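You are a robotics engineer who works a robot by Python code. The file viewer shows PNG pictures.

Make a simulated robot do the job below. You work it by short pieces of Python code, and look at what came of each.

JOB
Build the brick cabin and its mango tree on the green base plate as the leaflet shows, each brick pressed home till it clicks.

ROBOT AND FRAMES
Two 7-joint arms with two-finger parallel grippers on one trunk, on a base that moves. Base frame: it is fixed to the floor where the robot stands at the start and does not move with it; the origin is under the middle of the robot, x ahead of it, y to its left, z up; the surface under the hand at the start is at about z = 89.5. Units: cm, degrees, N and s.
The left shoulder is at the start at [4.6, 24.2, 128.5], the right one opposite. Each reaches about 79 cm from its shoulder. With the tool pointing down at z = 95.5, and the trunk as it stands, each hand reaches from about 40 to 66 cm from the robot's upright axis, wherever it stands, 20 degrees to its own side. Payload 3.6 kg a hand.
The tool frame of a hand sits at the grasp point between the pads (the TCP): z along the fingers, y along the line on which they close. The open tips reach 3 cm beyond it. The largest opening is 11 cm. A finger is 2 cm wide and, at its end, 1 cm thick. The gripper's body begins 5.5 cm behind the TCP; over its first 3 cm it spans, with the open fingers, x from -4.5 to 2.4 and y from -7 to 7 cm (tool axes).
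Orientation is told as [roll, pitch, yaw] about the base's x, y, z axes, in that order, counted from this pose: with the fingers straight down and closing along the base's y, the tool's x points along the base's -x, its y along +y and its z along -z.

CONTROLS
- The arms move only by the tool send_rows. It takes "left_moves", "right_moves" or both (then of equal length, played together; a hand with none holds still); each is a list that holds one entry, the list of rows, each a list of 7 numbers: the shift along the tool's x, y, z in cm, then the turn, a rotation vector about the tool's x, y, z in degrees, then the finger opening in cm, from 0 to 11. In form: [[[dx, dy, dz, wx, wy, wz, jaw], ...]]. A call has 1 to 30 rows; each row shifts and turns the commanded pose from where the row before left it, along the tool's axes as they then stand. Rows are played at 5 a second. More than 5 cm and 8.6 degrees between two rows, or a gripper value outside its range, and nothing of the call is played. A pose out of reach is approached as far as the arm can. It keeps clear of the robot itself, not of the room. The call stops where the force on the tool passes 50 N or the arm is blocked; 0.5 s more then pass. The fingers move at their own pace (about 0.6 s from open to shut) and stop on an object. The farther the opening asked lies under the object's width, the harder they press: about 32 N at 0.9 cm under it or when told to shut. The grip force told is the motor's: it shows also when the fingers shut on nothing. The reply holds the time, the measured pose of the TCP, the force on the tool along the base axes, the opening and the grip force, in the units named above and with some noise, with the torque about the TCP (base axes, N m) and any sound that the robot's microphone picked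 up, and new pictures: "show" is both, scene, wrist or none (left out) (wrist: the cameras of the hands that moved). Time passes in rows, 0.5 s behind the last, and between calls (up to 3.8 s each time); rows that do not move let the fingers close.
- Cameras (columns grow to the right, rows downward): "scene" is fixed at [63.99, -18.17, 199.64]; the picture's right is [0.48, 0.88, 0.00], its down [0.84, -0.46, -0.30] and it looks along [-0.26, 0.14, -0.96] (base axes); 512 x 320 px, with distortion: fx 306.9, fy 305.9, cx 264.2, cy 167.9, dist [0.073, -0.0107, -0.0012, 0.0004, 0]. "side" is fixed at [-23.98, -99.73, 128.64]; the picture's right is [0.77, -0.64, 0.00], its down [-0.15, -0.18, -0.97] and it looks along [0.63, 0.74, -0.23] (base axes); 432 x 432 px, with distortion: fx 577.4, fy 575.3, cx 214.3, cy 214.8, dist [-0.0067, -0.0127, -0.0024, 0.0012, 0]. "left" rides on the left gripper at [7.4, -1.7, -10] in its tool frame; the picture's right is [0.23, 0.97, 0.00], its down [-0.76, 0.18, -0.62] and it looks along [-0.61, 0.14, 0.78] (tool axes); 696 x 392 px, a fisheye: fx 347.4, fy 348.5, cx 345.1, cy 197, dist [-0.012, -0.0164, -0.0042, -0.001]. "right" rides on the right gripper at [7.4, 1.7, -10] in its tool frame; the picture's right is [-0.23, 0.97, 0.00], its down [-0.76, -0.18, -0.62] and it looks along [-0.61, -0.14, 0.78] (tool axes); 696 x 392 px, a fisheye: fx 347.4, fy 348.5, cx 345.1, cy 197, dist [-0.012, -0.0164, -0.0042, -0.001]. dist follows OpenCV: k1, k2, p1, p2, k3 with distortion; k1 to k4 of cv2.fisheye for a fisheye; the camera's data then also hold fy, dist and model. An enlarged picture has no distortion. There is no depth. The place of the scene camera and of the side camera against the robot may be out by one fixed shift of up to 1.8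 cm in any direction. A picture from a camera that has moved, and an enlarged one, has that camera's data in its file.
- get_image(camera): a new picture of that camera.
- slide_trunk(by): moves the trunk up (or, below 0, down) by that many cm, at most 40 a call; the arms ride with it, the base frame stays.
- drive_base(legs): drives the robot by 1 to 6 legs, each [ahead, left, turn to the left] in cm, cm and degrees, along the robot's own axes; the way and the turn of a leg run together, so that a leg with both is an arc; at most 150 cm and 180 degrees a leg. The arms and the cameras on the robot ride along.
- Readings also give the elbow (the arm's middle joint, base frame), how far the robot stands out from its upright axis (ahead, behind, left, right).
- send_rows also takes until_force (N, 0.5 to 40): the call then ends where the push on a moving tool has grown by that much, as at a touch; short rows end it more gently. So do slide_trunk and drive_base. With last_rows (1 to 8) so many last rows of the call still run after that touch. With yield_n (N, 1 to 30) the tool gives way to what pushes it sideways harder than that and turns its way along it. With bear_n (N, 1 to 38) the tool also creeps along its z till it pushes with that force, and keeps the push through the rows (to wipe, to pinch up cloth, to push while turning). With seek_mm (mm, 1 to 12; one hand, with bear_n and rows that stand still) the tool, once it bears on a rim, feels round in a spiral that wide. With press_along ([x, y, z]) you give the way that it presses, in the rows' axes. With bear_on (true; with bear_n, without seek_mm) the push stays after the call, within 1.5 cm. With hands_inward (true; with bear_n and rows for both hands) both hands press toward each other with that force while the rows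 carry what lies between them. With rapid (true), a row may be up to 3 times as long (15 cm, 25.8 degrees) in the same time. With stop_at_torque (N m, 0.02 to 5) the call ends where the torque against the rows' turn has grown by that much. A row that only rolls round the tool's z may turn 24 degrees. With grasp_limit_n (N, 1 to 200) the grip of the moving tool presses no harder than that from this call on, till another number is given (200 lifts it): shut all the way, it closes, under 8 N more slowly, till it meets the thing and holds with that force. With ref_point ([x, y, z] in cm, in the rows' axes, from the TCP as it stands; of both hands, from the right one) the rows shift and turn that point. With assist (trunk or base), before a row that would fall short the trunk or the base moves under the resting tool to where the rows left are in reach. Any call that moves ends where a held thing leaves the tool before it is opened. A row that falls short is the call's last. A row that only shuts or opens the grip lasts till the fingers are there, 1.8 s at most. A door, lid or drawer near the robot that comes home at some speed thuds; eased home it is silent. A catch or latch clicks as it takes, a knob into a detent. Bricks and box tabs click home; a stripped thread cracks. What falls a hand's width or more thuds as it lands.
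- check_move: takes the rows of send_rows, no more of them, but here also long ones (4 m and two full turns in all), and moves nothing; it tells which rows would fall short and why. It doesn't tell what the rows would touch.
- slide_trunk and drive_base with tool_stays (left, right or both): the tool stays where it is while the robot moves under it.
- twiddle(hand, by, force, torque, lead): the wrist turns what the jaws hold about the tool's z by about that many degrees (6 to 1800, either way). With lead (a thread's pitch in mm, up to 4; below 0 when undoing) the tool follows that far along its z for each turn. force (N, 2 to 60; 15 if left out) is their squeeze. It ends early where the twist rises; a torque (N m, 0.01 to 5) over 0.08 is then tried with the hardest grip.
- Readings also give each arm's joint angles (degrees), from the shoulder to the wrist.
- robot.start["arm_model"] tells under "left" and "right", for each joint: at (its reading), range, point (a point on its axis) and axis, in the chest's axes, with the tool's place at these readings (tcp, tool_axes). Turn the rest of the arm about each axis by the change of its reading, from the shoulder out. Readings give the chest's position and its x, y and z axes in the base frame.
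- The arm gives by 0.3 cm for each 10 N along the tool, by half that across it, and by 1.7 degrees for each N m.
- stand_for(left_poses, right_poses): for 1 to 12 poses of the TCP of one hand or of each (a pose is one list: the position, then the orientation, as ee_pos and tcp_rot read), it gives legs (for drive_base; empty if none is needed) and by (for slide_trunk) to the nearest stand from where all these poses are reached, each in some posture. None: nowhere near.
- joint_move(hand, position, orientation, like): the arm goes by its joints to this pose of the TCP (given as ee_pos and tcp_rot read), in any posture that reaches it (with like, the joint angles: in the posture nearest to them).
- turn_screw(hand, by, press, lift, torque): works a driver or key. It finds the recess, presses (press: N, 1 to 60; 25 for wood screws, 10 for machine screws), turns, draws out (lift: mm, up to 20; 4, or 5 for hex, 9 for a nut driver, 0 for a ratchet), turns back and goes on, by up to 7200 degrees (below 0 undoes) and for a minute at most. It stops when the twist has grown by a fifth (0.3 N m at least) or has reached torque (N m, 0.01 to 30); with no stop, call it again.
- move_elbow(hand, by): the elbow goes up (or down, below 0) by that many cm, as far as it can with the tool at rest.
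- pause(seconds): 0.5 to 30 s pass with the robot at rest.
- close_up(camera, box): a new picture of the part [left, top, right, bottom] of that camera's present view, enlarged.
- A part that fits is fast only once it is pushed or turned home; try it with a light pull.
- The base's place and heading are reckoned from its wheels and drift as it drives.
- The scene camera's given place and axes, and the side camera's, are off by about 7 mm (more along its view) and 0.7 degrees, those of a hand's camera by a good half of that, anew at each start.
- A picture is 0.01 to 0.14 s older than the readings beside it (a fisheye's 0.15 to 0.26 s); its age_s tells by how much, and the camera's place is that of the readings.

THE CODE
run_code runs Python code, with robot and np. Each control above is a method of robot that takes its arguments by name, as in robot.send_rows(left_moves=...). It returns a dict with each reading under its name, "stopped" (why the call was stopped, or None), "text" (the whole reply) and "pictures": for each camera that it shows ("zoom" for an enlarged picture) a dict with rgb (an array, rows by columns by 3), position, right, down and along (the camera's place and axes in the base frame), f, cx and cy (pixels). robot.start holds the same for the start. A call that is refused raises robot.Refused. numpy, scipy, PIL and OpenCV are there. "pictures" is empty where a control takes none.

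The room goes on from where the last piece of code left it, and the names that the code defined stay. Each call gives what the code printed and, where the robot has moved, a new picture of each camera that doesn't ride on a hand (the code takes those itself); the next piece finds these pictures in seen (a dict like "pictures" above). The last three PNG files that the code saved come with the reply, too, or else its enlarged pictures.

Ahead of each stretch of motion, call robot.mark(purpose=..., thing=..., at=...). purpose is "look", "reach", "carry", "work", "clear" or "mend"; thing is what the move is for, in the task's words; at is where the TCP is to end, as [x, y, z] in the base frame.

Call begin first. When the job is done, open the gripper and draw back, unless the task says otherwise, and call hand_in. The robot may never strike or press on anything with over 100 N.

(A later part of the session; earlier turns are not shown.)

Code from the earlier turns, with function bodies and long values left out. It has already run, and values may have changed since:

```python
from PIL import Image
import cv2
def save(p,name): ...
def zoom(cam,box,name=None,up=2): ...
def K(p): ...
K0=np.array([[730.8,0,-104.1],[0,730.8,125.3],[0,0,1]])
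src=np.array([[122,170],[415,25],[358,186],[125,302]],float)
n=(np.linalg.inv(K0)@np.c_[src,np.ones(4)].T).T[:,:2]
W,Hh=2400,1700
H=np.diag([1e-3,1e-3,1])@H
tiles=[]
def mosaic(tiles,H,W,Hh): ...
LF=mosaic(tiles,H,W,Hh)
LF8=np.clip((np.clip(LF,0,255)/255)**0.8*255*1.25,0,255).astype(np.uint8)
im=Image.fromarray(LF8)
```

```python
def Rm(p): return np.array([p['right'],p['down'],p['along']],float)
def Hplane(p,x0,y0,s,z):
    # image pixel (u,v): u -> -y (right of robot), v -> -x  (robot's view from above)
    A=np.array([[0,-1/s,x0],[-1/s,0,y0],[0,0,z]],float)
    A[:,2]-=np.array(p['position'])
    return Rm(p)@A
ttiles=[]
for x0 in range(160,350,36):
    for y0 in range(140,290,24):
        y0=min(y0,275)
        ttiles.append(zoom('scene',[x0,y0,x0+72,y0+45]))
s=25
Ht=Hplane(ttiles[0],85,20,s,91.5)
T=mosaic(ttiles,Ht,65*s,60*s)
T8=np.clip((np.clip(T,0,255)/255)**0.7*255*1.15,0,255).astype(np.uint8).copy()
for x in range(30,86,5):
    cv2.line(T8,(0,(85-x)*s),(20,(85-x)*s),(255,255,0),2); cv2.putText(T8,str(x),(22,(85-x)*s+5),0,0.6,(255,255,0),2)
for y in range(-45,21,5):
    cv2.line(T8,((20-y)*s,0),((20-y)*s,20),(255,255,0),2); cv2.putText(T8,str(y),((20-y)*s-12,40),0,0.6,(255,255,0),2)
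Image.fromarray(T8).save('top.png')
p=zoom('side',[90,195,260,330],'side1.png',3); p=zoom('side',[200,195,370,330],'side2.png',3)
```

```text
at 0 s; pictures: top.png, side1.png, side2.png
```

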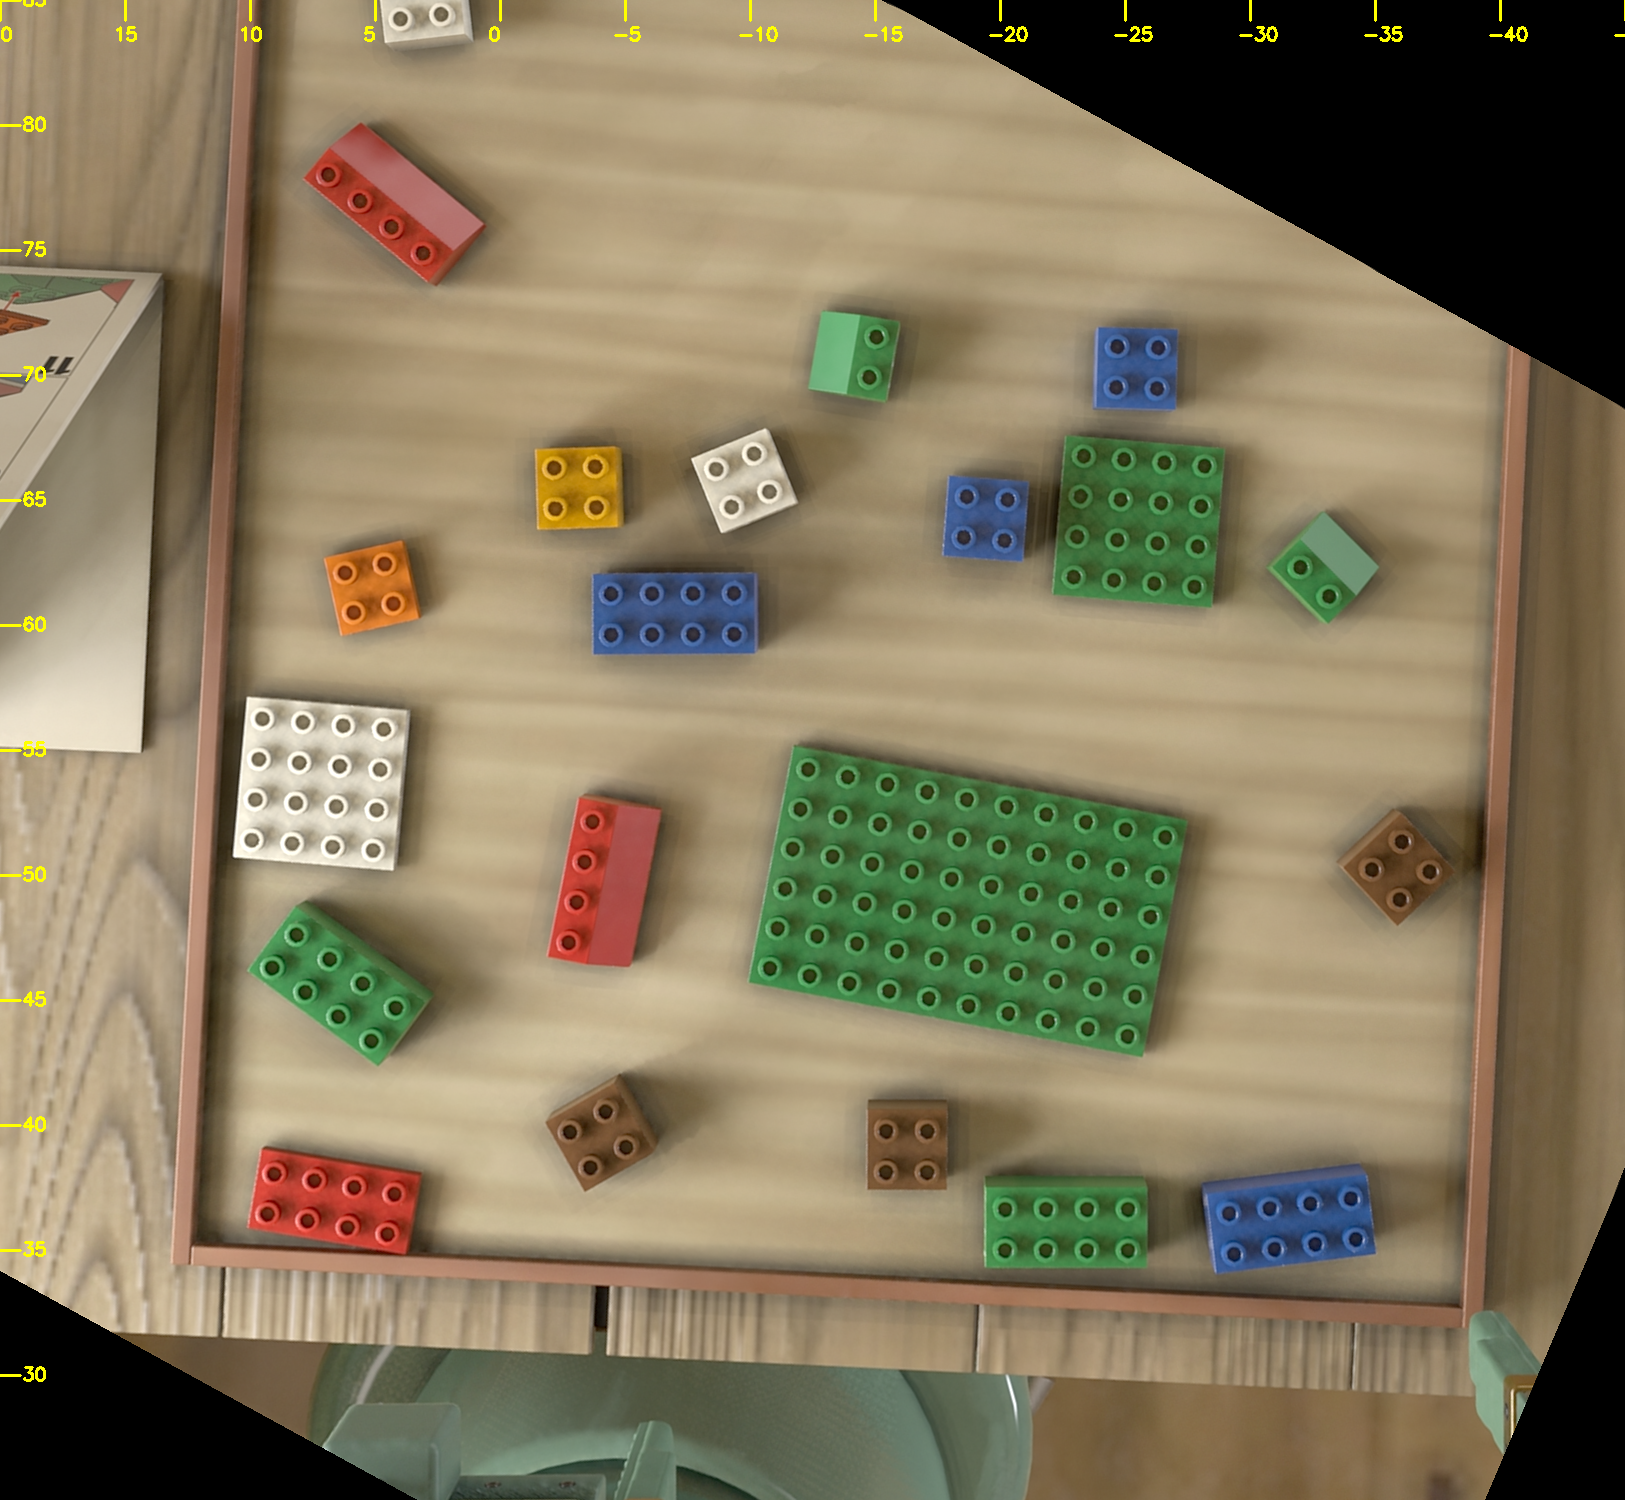

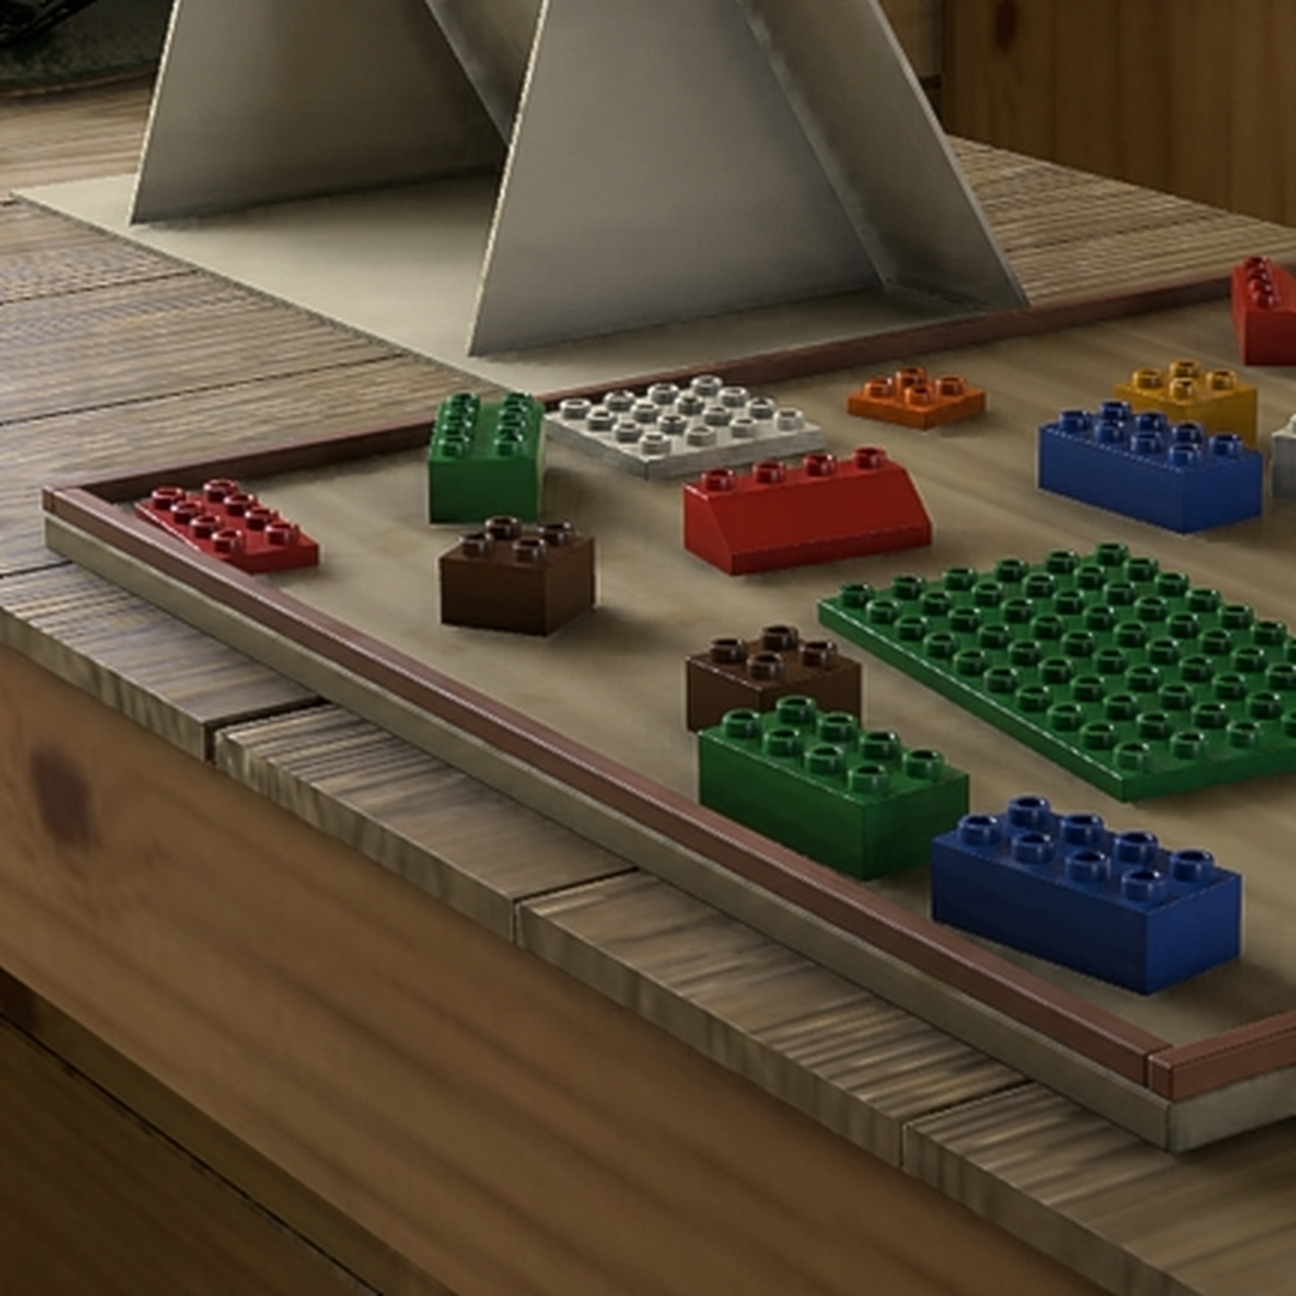

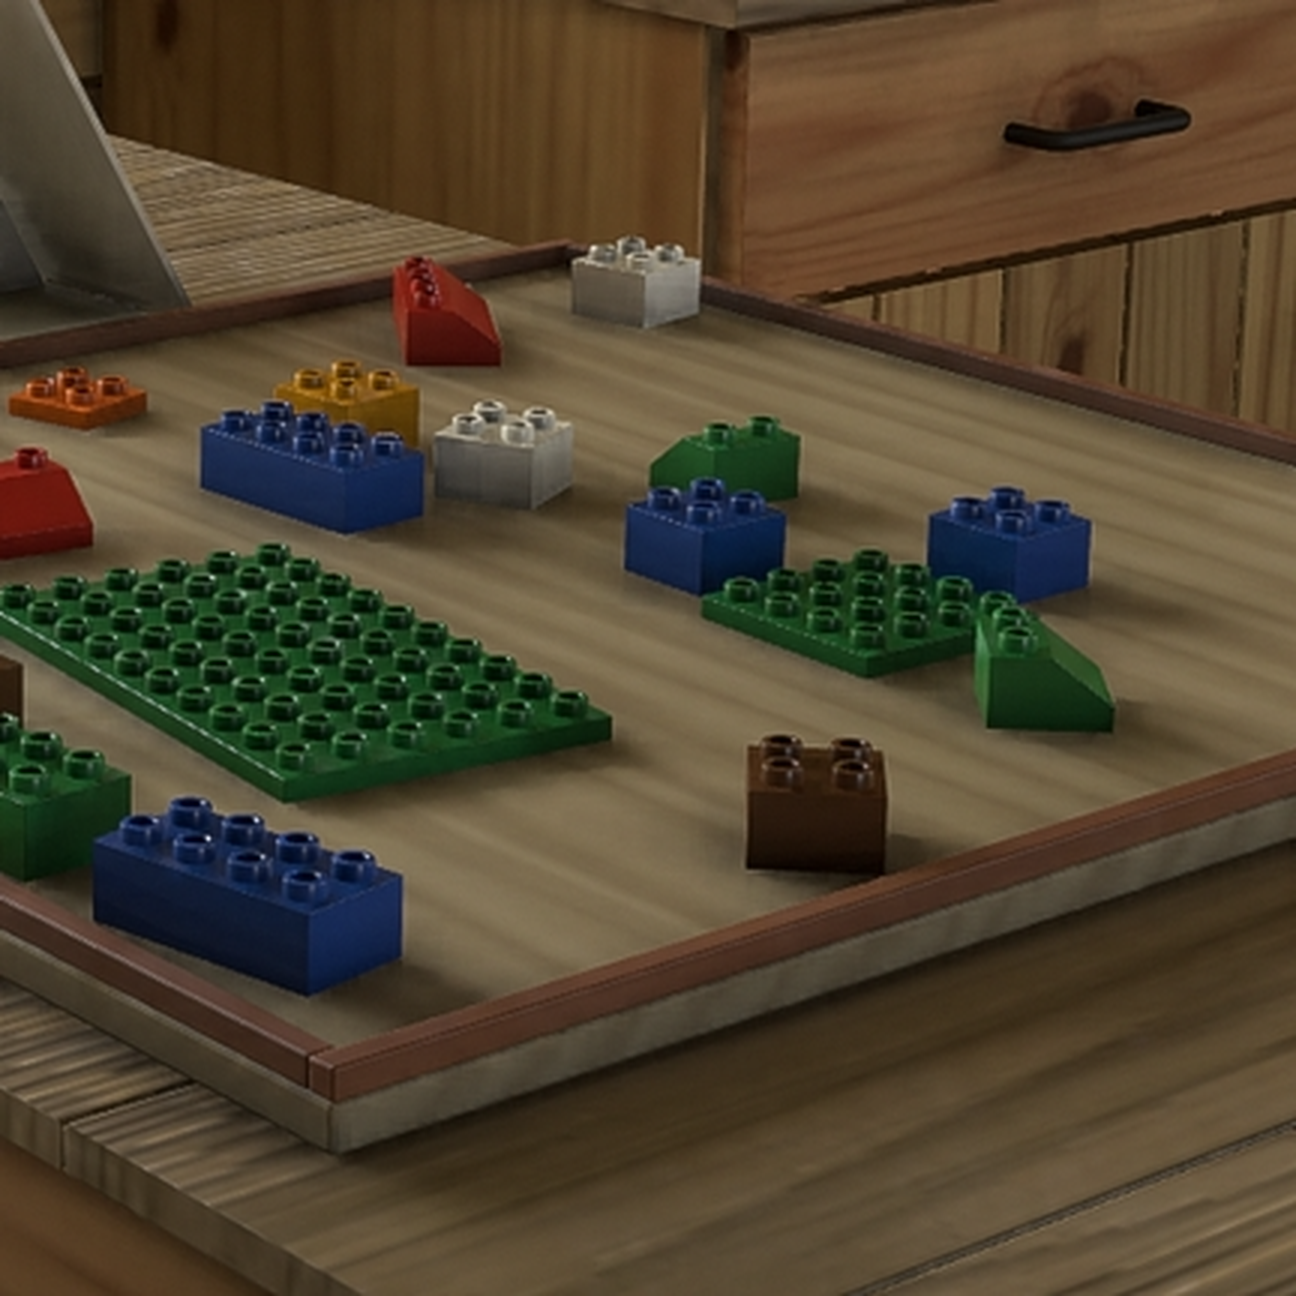

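```python
rl=robot.get_image(camera='left'); rr=robot.get_image(camera='right')
L0=rl['pictures']['left']; R0=rr['pictures']['right']
print(rl['text'])
for p,n in ((L0,'L0.png'),(R0,'R0.png')):
    print({k:v for k,v in p.items() if k!='rgb'})
    Image.fromarray(p['rgb']).resize((1392,784),Image.LANCZOS).save(n)
print({k:v for k,v in robot.start['pictures']['scene'].items() if k!='rgb'})
```

```text
taken
{'position': array([ 27.42,  -4.11, 127.02]), 'right': array([-0.2284,  0.9736, -0.0022]), 'down': array([0.7611, 0.18  , 0.6232]), 'along': array([ 0.6071,  0.1407, -0.7821]), 'f': 347.4, 'cx': 345.1, 'cy': 197.0, 'fy': 348.5, 'dist': array([-0.012 , -0.0164, -0.0042, -0.001 ]), 'model': 'fisheye', 'age_s': 0.198}
{'position': array([ 31.84, -38.15, 131.21]), 'right': array([2.284e-01, 9.736e-01, 5.000e-04]), 'down': array([ 0.7613, -0.1789,  0.6232]), 'along': array([ 0.6068, -0.142 , -0.782 ]), 'f': 347.4, 'cx': 345.1, 'cy': 197.0, 'fy': 348.5, 'dist': array([-0.012 , -0.0164, -0.0042, -0.001 ]), 'model': 'fisheye', 'age_s': 0.181}
{'position': array([ 63.99, -18.17, 199.64]), 'right': array([0.4812, 0.8766, 0.    ]), 'down': array([ 0.8376, -0.4598, -0.2951]), 'along': array([-0.2587,  0.142 , -0.9555]), 'f': 306.9, 'cx': 264.2, 'cy': 167.9, 'fy': 305.9, 'dist': array([ 0.073 , -0.0107, -0.0012,  0.0004,  0.    ]), 'model': 'radial', 'age_s': 0.085}
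at 0 s; pictures: L0.png, R0.png
```

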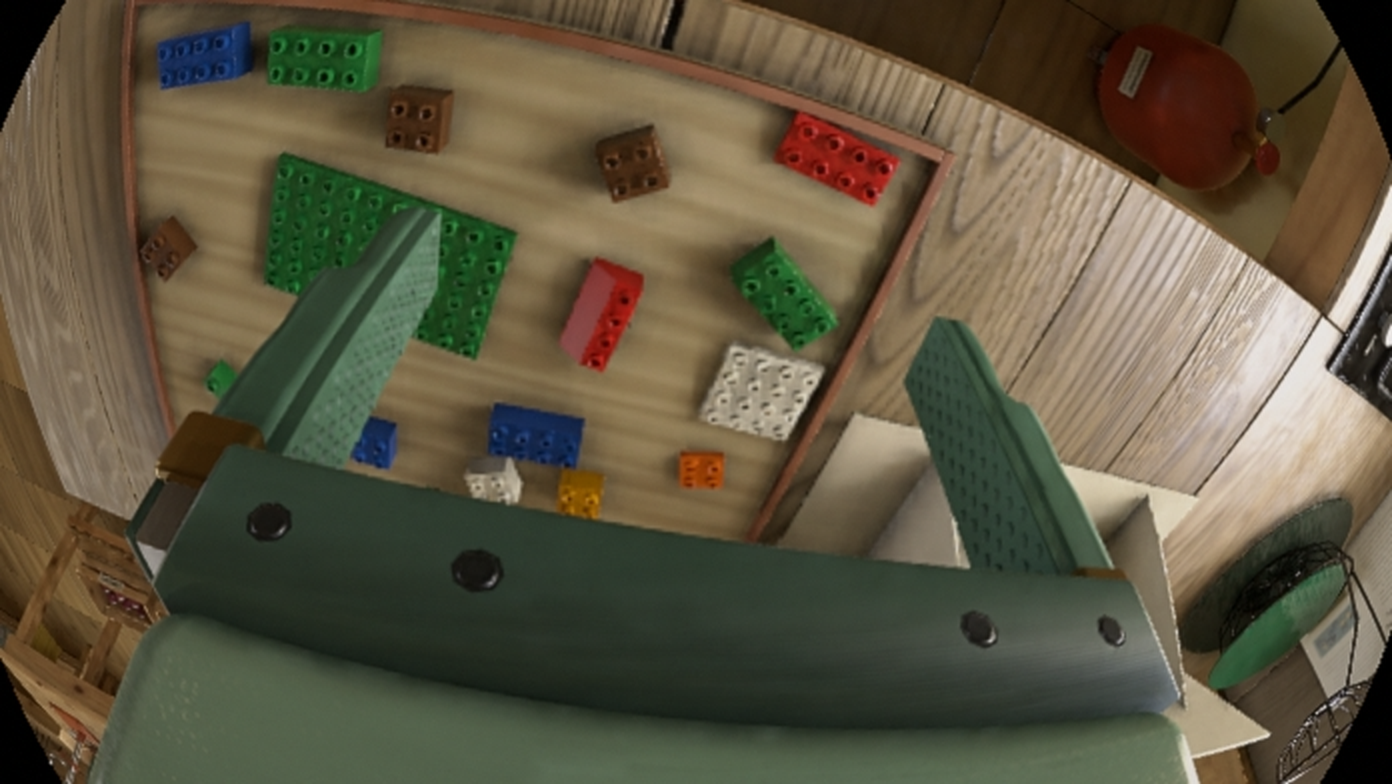

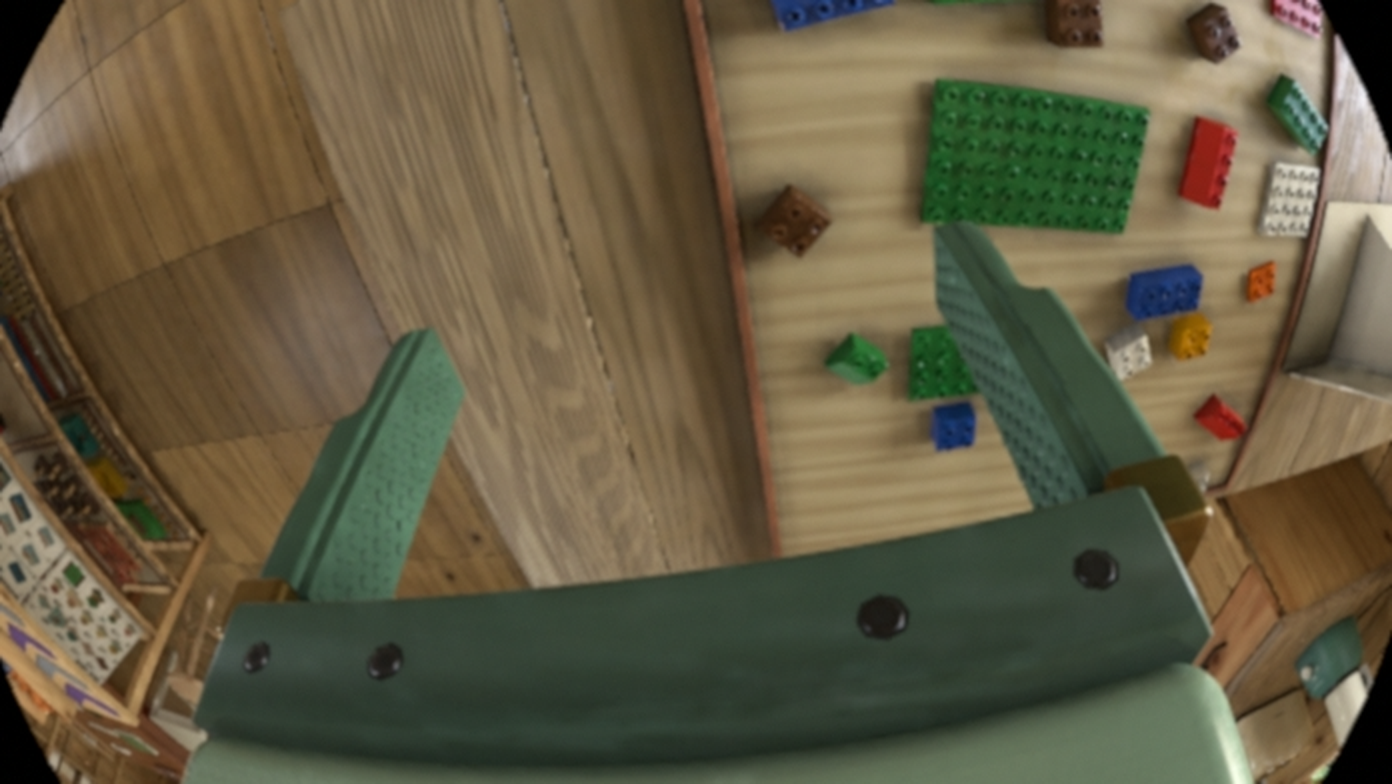

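```python
for nm,(x,y,yaw) in dict(whiteFar=(85,3,5),redFar=(77,4,-40),white1=(66,-10,20),blueA=(70,-25,0),gsl=(71,-14,0),base=(49,-19,-10),base90=(49,-19,80),basem90=(49,-19,-100),redpl=(37,6.5,-9),blueB=(36,-31,7),grB=(36,-23,0)).items():
    for h in ('left','right'):
        try:
            r=robot.stand_for(**{h+'_poses':[[x,y,94.2,0,0,yaw]]})
            print(nm,h,r['text'] if r else r)
        except Exception as e: print(nm,h,e)
```

```text
whiteFar left legs: [[15.0, 0.0, 0.0], [0.0, 0.0, -60.0]]
by: -10.0
whiteFar right legs: [[15.0, 0.0, 0.0], [0.0, 0.0, 60.0]]
by: -10.0
redFar left legs: [[15.0, 0.0, 0.0], [0.0, 0.0, -30.0]]
by: -10.0
redFar right legs: [[15.0, 7.5, 0.0], [0.0, 0.0, 30.0]]
by: -10.0
white1 left legs: [[15.0, -15.0, 0.0]]
by: -10.0
white1 right legs: [[15.0, 0.0, 0.0]]
by: -10.0
blueA left legs: [[15.0, -22.5, 0.0], [0.0, 0.0, -15.0]]
by: -10.0
blueA right legs: [[15.0, 0.0, 0.0]]
by: -10.0
gsl left legs: [[15.0, -15.0, 0.0], [0.0, 0.0, -15.0]]
by: -10.0
gsl right legs: [[15.0, 7.5, 0.0], [0.0, 0.0, 15.0]]
by: 0.0
base left legs: [[7.5, -7.5, 0.0], [0.0, 0.0, -15.0]]
by: 0.0
base right legs: []
by: 0.0
base90 left legs: [[7.5, -7.5, 0.0], [0.0, 0.0, -15.0]]
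by: 0.0
base90 right legs: []
by: 0.0
basem90 left legs: [[7.5, -7.5, 0.0], [0.0, 0.0, -15.0]]
by: 0.0
basem90 right legs: []
by: 0.0
redpl left legs: []
by: 0.0
redpl right legs: [[7.5, 0.0, 0.0]]
by: 0.0
blueB left legs: [[15.0, -15.0, 0.0]]
by: 0.0
blueB right legs: []
by: 0.0
grB left legs: [[0.0, -15.0, 0.0]]
by: 0.0
grB right legs: []
by: 0.0
at 0 s; pictures: scene, side
```

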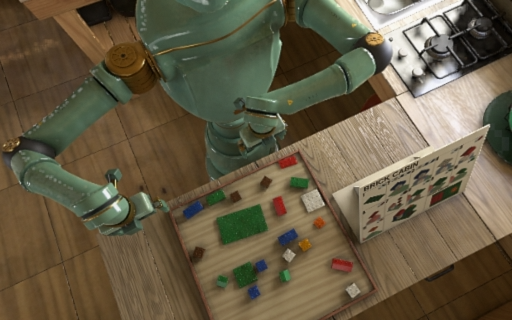

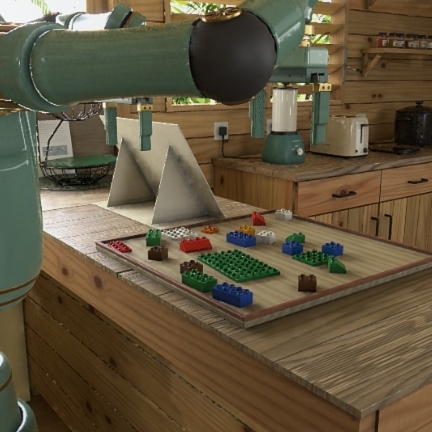

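```python
zoom('scene',[0,0,512,320],'full.png',3)
zoom('side',[0,216,216,432],'sidebase.png',2)
from scipy.spatial.transform import Rotation as Rot
RD=np.diag([-1.,1,-1])
def Rtool(rpy): return Rot.from_euler('xyz',rpy,degrees=True).as_matrix()@RD
def rpy_of(R): return Rot.from_matrix(R@RD.T).as_euler('xyz',degrees=True)
def row_between(p0,R0,p1,R1,jaw):
    d=R0.T@(np.array(p1)-np.array(p0)); w=Rot.from_matrix(R0.T@R1).as_rotvec(degrees=True)
    return [*map(float,d),*map(float,w),float(jaw)]
st=robot.start
for h in ('left','right'):
    p0=np.array(st[h+'_ee_pos']);R0_=Rtool(st[h+'_tcp_rot'])
    for tgt,rpy in (([66,-10,94.2],[0,0,20]),([70,-25,94.2],[0,0,0]),([77,4,94.2],[0,0,-40]),([85,3,94.2],[0,0,0]),([85,3,94.2],[0,-30,0]),([85,3,94.2],[0,-45,0])):
        r=robot.check_move(**{h+'_moves':[[row_between(p0,R0_,tgt,Rtool(rpy),5)]]})
        print(h,tgt,rpy,r['text'])
```

```text
left [66, -10, 94.2] [0, 0, 20] left hand would fall short: row 1 (row 1: joint 2 at its end (1 is at the shoulder); short by 13.5 cm and 7.0 degrees; no clear posture reaches the last pose from here; it does with the base 10.0 cm ahead and 0.0 to the left and the trunk moved by -30.0; with assist the robot looks for a place from which the rows are in reach)
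left [70, -25, 94.2] [0, 0, 0] left hand would fall short: row 1 (row 1: joint 2 at its end (1 is at the shoulder); short by 25.8 cm and 0.0 degrees; no clear posture reaches the last pose from here; it does with the base 14.1 cm ahead and -14.1 to the left and the trunk moved by -30.0; with assist the robot looks for a place from which the rows are in reach)
left [77, 4, 94.2] [0, 0, -40] left hand would fall short: row 1 (row 1: the arm is stretched; short by 19.3 cm and 16.0 degrees; no clear posture reaches the last pose from here; it does with the base 20.0 cm ahead and 0.0 to the left and the trunk moved by -15.0; with assist the robot looks for a place from which the rows are in reach)
left [85, 3, 94.2] [0, 0, 0] left hand would fall short: row 1 (row 1: the arm is stretched; short by 27.7 cm and 0.0 degrees; no clear posture reaches the last pose from here; it does with the base 20.0 cm ahead and 0.0 to the left and the trunk moved by -30.0; with assist the robot looks for a place from which the rows are in reach)
left [85, 3, 94.2] [0, -30, 0] left hand would fall short: row 1 (row 1: the arm is stretched; short by 21.1 cm and 11.0 degrees; no clear posture reaches the last pose from here; it does with the base 10.0 cm ahead and 0.0 to the left and the trunk moved by -30.0; with assist the robot looks for a place from which the rows are in reach)
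left [85, 3, 94.2] [0, -45, 0] left hand would fall short: row 1 (row 1: the arm is stretched; short by 17.5 cm and 14.0 degrees; the last pose is in reach with the trunk moved by -35.0 cm; with assist the robot looks for a place from which the rows are in reach)
right [66, -10, 94.2] [0, 0, 20] right hand would fall short: row 1 (row 1: the arm is stretched; short by 5.8 cm and 2.0 degrees; the last pose is in reach with the trunk moved by -25.0 cm; with assist the robot looks for a place from which the rows are in reach)
right [70, -25, 94.2] [0, 0, 0] right hand would fall short: row 1 (row 1: the arm is stretched; short by 8.6 cm and 0.0 degrees; the last pose is in reach with the trunk moved by -20.0 cm; with assist the robot looks for a place from which the rows are in reach)
right [77, 4, 94.2] [0, 0, -40] right hand would fall short: row 1 (row 1: the arm is stretched; short by 23.1 cm and 14.0 degrees; no clear posture reaches the last pose from here; it does with the base 20.0 cm ahead and 0.0 to the left and the trunk moved by -15.0; with assist the robot looks for a place from which the rows are in reach)
right [85, 3, 94.2] [0, 0, 0] right hand would fall short: row 1 (row 1: the arm is stretched; short by 30.8 cm and 0.0 degrees; no clear posture reaches the last pose from here; it does with the base 30.0 cm ahead and 0.0 to the left and the trunk moved by -15.0; with assist the robot looks for a place from which the rows are in reach)
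right [85, 3, 94.2] [0, -30, 0] right hand would fall short: row 1 (row 1: the arm is stretched; short by 23.0 cm and 10.0 degrees; no clear posture reaches the last pose from here; it does with the base 20.0 cm ahead and 0.0 to the left and the trunk moved by -15.0; with assist the robot looks for a place from which the rows are in reach)
right [85, 3, 94.2] [0, -45, 0] right hand would fall short: row 1 (row 1: the arm is stretched; short by 19.1 cm and 13.0 degrees; no clear posture reaches the last pose from here; it does with the base 10.0 cm ahead and 0.0 to the left and the trunk moved by -30.0; with assist the robot looks for a place from which the rows are in reach)
at 0 s; pictures: scene, side, full.png, sidebase.png
```

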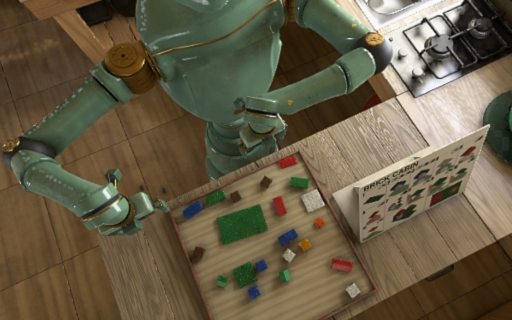

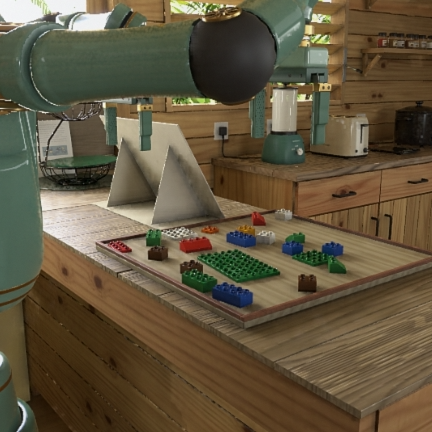

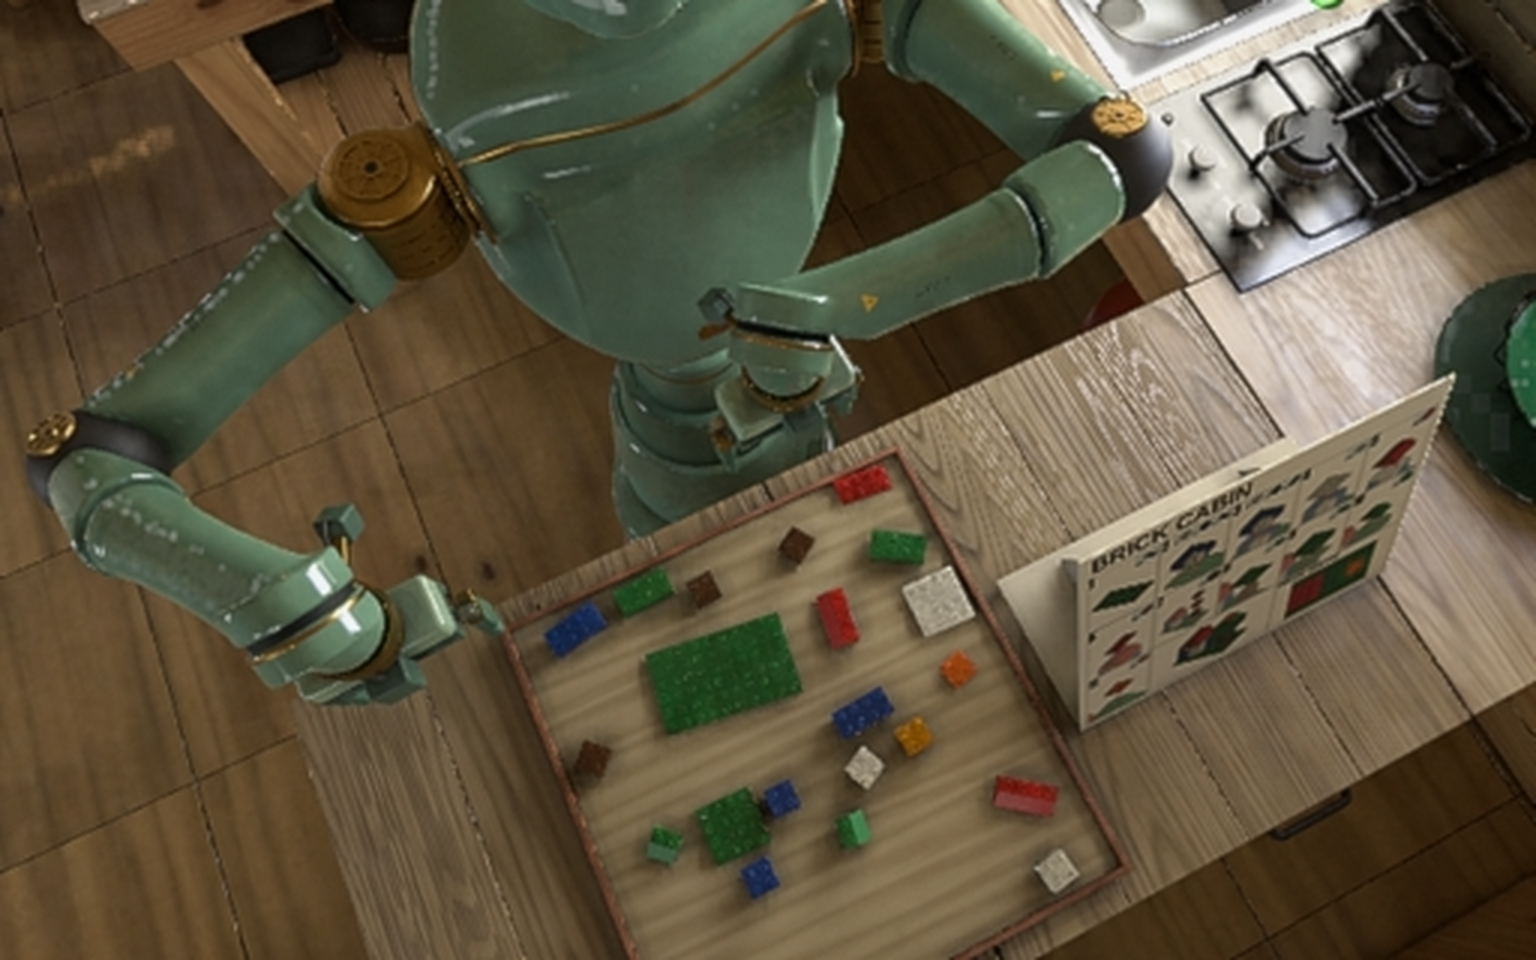

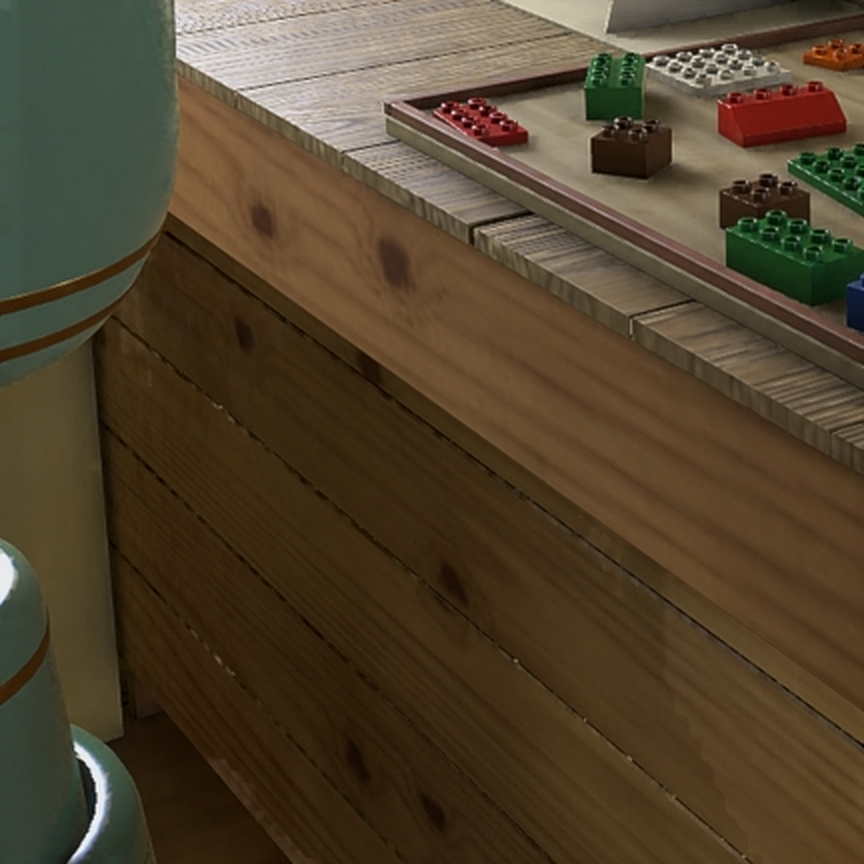

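```python
AM=robot.start['arm_model']
def rotm(a,t):
    a=np.asarray(a,float); c,s_=np.cos(t),np.sin(t)
    Kx=np.array([[0,-a[2],a[1]],[a[2],0,-a[0]],[-a[1],a[0],0]])
    return np.eye(3)+s_*Kx+(1-c)*Kx@Kx
AMn={}
for h in AM:
    ax=np.array(AM[h]['axis'],float); ax/=np.linalg.norm(ax,axis=1)[:,None]
    AMn[h]=dict(at=np.array(AM[h]['at']),rng=np.array(AM[h]['range']),pt=np.array(AM[h]['point']),ax=ax,tcp=np.array(AM[h]['tcp']),R=np.array(AM[h]['tool_axes']).T)
def fk(h,q):
    m=AMn[h]; R=np.eye(3); t=np.zeros(3); pts=[];axs=[]
    for i in range(7):
        p=R@m['pt'][i]+t; a=R@m['ax'][i]; pts.append(p); axs.append(a)
        Ri=rotm(a,np.radians(q[i]-m['at'][i])); R=Ri@R; t=Ri@(t-p)+p
    return R@m['tcp']+t, R@m['R'], np.array(pts), np.array(axs)
C0=np.array(st['chest position']); RC0=np.array(st['chest axes']).T
for h in AM:
    p,R,pts,axs=fk(h,AMn[h]['at']); print(h,RC0@p+C0,rpy_of(RC0@R)); print((pts@RC0.T+C0).round(2))
    print([round(np.linalg.norm(pts[i+1]-pts[i]),2) for i in range(6)])
    for e in (2,20,40,60,90,120,144):
        q=AMn[h]['at'].copy(); q[3]=e; _,_,pts,_=fk(h,q); print(e,np.linalg.norm(pts[5]-pts[1]).round(2),end='; ')
    print()
    for q in ([0,0,0,2,0,0,0],[0,0,0,90,0,0,0],[0,0,0,90,0,90,0],[0,0,0,90,0,160,0]):
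        p,R,pts,axs=fk(h,q); print(q,p.round(1),R[:,2].round(2),pts[3].round(1),pts[5].round(1))
```

```text
left [ 34.739669  -2.33814  116.998193] [ 0.01269343 -0.03429067  0.03390305]
[[  4.62  17.44 128.56]
 [  4.62  24.25 128.56]
 [ 13.53  25.82 130.94]
 [ 34.82  26.61 136.55]
 [ 36.7   17.13 136.87]
 [ 34.73  -2.34 136.  ]
 [ 34.74  -2.34 130.49]]
[np.float64(6.81), np.float64(9.36), np.float64(22.03), np.float64(9.67), np.float64(19.59), np.float64(5.51)]
2 60.1; 20 60.11; 40 58.39; 60 54.9; 90 46.59; 120 35.12; 144 24.2; 
[0, 0, 0, 2, 0, 0, 0] [  3.6  24.2 -79.1] [ 0.04 -0.   -1.  ] [  4.9  24.2 -31.2] [  3.   24.2 -60.1]
[0, 0, 0, 90, 0, 0, 0] [ 52.7  24.2 -34.1] [ 1. -0.  0.] [  4.9  24.2 -31.2] [ 33.7  24.2 -34.1]
[0, 0, 0, 90, 0, 90, 0] [ 38.4  32.4 -17.6] [0.25 0.43 0.87] [  4.9  24.2 -31.2] [ 33.7  24.2 -34.1]
[0, 0, 0, 90, 0, 160, 0] [ 25.   40.2 -28.5] [-0.45  0.84  0.3 ] [  4.9  24.2 -31.2] [ 33.7  24.2 -34.1]
right [ 39.198341 -39.64904  121.175119] [-0.00740803  0.01714479 -0.04270048]
[[  4.62 -17.29 128.56]
 [  4.62 -24.1  128.56]
 [  7.26 -33.07 128.51]
 [ 16.02 -53.27 129.49]
 [ 24.54 -50.54 133.15]
 [ 39.21 -39.64 140.18]
 [ 39.21 -39.64 134.68]]
[np.float64(6.81), np.float64(9.35), np.float64(22.04), np.float64(9.67), np.float64(19.58), np.float64(5.49)]
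2 60.09; 20 60.1; 40 58.38; 60 54.89; 90 46.58; 120 35.11; 144 24.2; 
[0, 0, 0, 2, 0, 0, 0] [  3.6 -24.2 -79. ] [ 0.04 -0.   -1.  ] [  4.9 -24.2 -31.2] [  3.  -24.2 -60. ]
[0, 0, 0, 90, 0, 0, 0] [ 52.7 -24.2 -34.1] [ 1. -0.  0.] [  4.9 -24.2 -31.2] [ 33.7 -24.2 -34.1]
[0, 0, 0, 90, 0, 90, 0] [ 38.4 -32.4 -17.6] [ 0.25 -0.43  0.87] [  4.9 -24.2 -31.2] [ 33.7 -24.2 -34.1]
[0, 0, 0, 90, 0, 160, 0] [ 25.  -40.1 -28.4] [-0.45 -0.84  0.3 ] [  4.9 -24.2 -31.2] [ 33.7 -24.2 -34.1]
at 0 s; pictures: none, as the robot has not moved
```

```python
import re,time
def chk(h,tgt,rpy,st_=None):
    s_=st_ or st
    p0=np.array(s_[h+'_ee_pos']);Ra=Rtool(s_[h+'_tcp_rot'])
    r=robot.check_move(**{h+'_moves':[[row_between(p0,Ra,tgt,Rtool(rpy),5)]]})
    return r['text']
t0=time.time()
for z in (94,70):
    out=[]
    for x in range(56,90,2):
        t=chk('right',[x,-24.1,z],[0,0,0])
        m=re.search(r'in reach with the trunk moved by (-?[\d.]+)',t)
        out.append((x,m.group(1) if m else ('ok' if 'short' not in t else t[t.find('it does with'):t.find('; with assist')])))
    print(z,out,time.time()-t0)
```

```text
94 [(56, 'ok'), (58, 'ok'), (60, 'ok'), (62, 'ok'), (64, '-15.0'), (66, '-20.0'), (68, '-25.0'), (70, '-20.0'), (72, '-25.0'), (74, '-35.0'), (76, 'it does with the base 10.0 cm ahead and 0.0 to the left and the trunk moved by -30.0'), (78, 'it does with the base 10.0 cm ahead and 0.0 to the left and the trunk moved by -30.0'), (80, 'it does with the base 20.0 cm ahead and 0.0 to the left and the trunk moved by -15.0'), (82, 'it does with the base 20.0 cm ahead and 0.0 to the left and the trunk moved by -15.0'), (84, 'it does with the base 20.0 cm ahead and 0.0 to the left and the trunk moved by -15.0'), (86, 'it does with the base 20.0 cm ahead and 0.0 to the left and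 the trunk moved by -30.0'), (88, 'it does with the base 20.0 cm ahead and 0.0 to the left and the trunk moved by -30.0')] 10.284889698028564
70 [(56, '-15.0'), (58, '-15.0'), (60, '-20.0'), (62, '-20.0'), (64, '-25.0'), (66, '-25.0'), (68, '-30.0'), (70, '-30.0'), (72, '-35.0'), (74, '-40.0'), (76, '-40.0'), (78, '-35.0'), (80, '-40.0'), (82, 'it does with the base 20.0 cm ahead and 0.0 to the left and the trunk moved by -30.0'), (84, 'it does with the base 20.0 cm ahead and 0.0 to the left and the trunk moved by -30.0'), (86, 'it does with the base 20.0 cm ahead and 0.0 to the left and the trunk moved by -30.0'), (88, 'it does with the base 20.0 cm ahead and 0.0 to the left and the trunk moved by -30.0')] 22.316516637802124
at 0 s; pictures: scene, side
```

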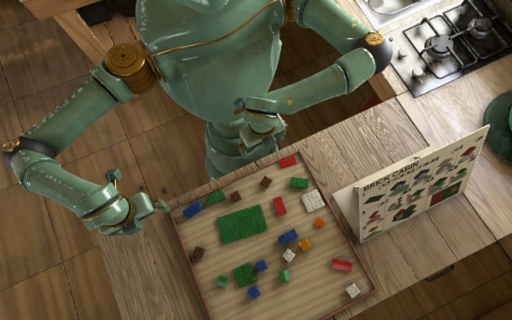

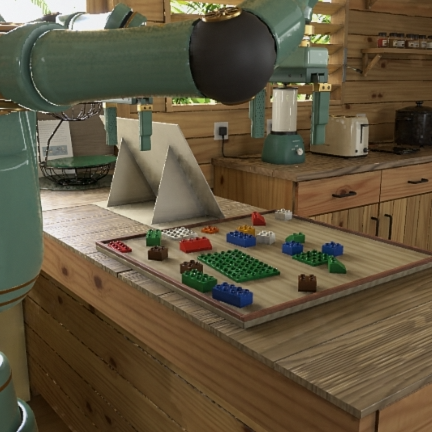

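```python
np.set_printoptions(suppress=True,precision=3,linewidth=160)
for i in range(3):
    r=robot.get_image(camera='left'); p=r['pictures']['left']; print(list(r.keys()),p['position'],p['along'],p['right'])
r=robot.close_up(camera='left',box=[130,60,270,190]); p=r['pictures']['zoom']; print(r.keys(),{k:v for k,v in p.items() if k!='rgb'},p['rgb'].shape)
Image.fromarray(p['rgb']).resize((p['rgb'].shape[1]*2,p['rgb'].shape[0]*2),Image.LANCZOS).save('a.png')
p=zoom('side',[95,85,165,160],'b.png',2)
p=zoom('side',[240,75,340,160],'c.png',2)
```

```text
['stopped', 'text', 'taken', 'pictures'] [ 27.42  -4.11 127.02] [ 0.607  0.141 -0.782] [-0.228  0.974 -0.002]
['stopped', 'text', 'taken', 'pictures'] [ 27.42  -4.11 127.02] [ 0.607  0.141 -0.782] [-0.228  0.974 -0.002]
['stopped', 'text', 'taken', 'pictures'] [ 27.42  -4.11 127.02] [ 0.607  0.141 -0.782] [-0.228  0.974 -0.002]
dict_keys(['stopped', 'text', '3.61 times; it has an f, cx and cy of its own', 'pictures']) {'position': array([ 27.42,  -4.11, 127.02]), 'right': array([-0.228,  0.974, -0.002]), 'down': array([0.761, 0.18 , 0.623]), 'along': array([ 0.607,  0.141, -0.782]), 'f': 1254.3, 'cx': 971.6, 'cy': 669.3, 'age_s': 0.198} (696, 696, 3)
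at 0 s; pictures: a.png, b.png, c.png
```

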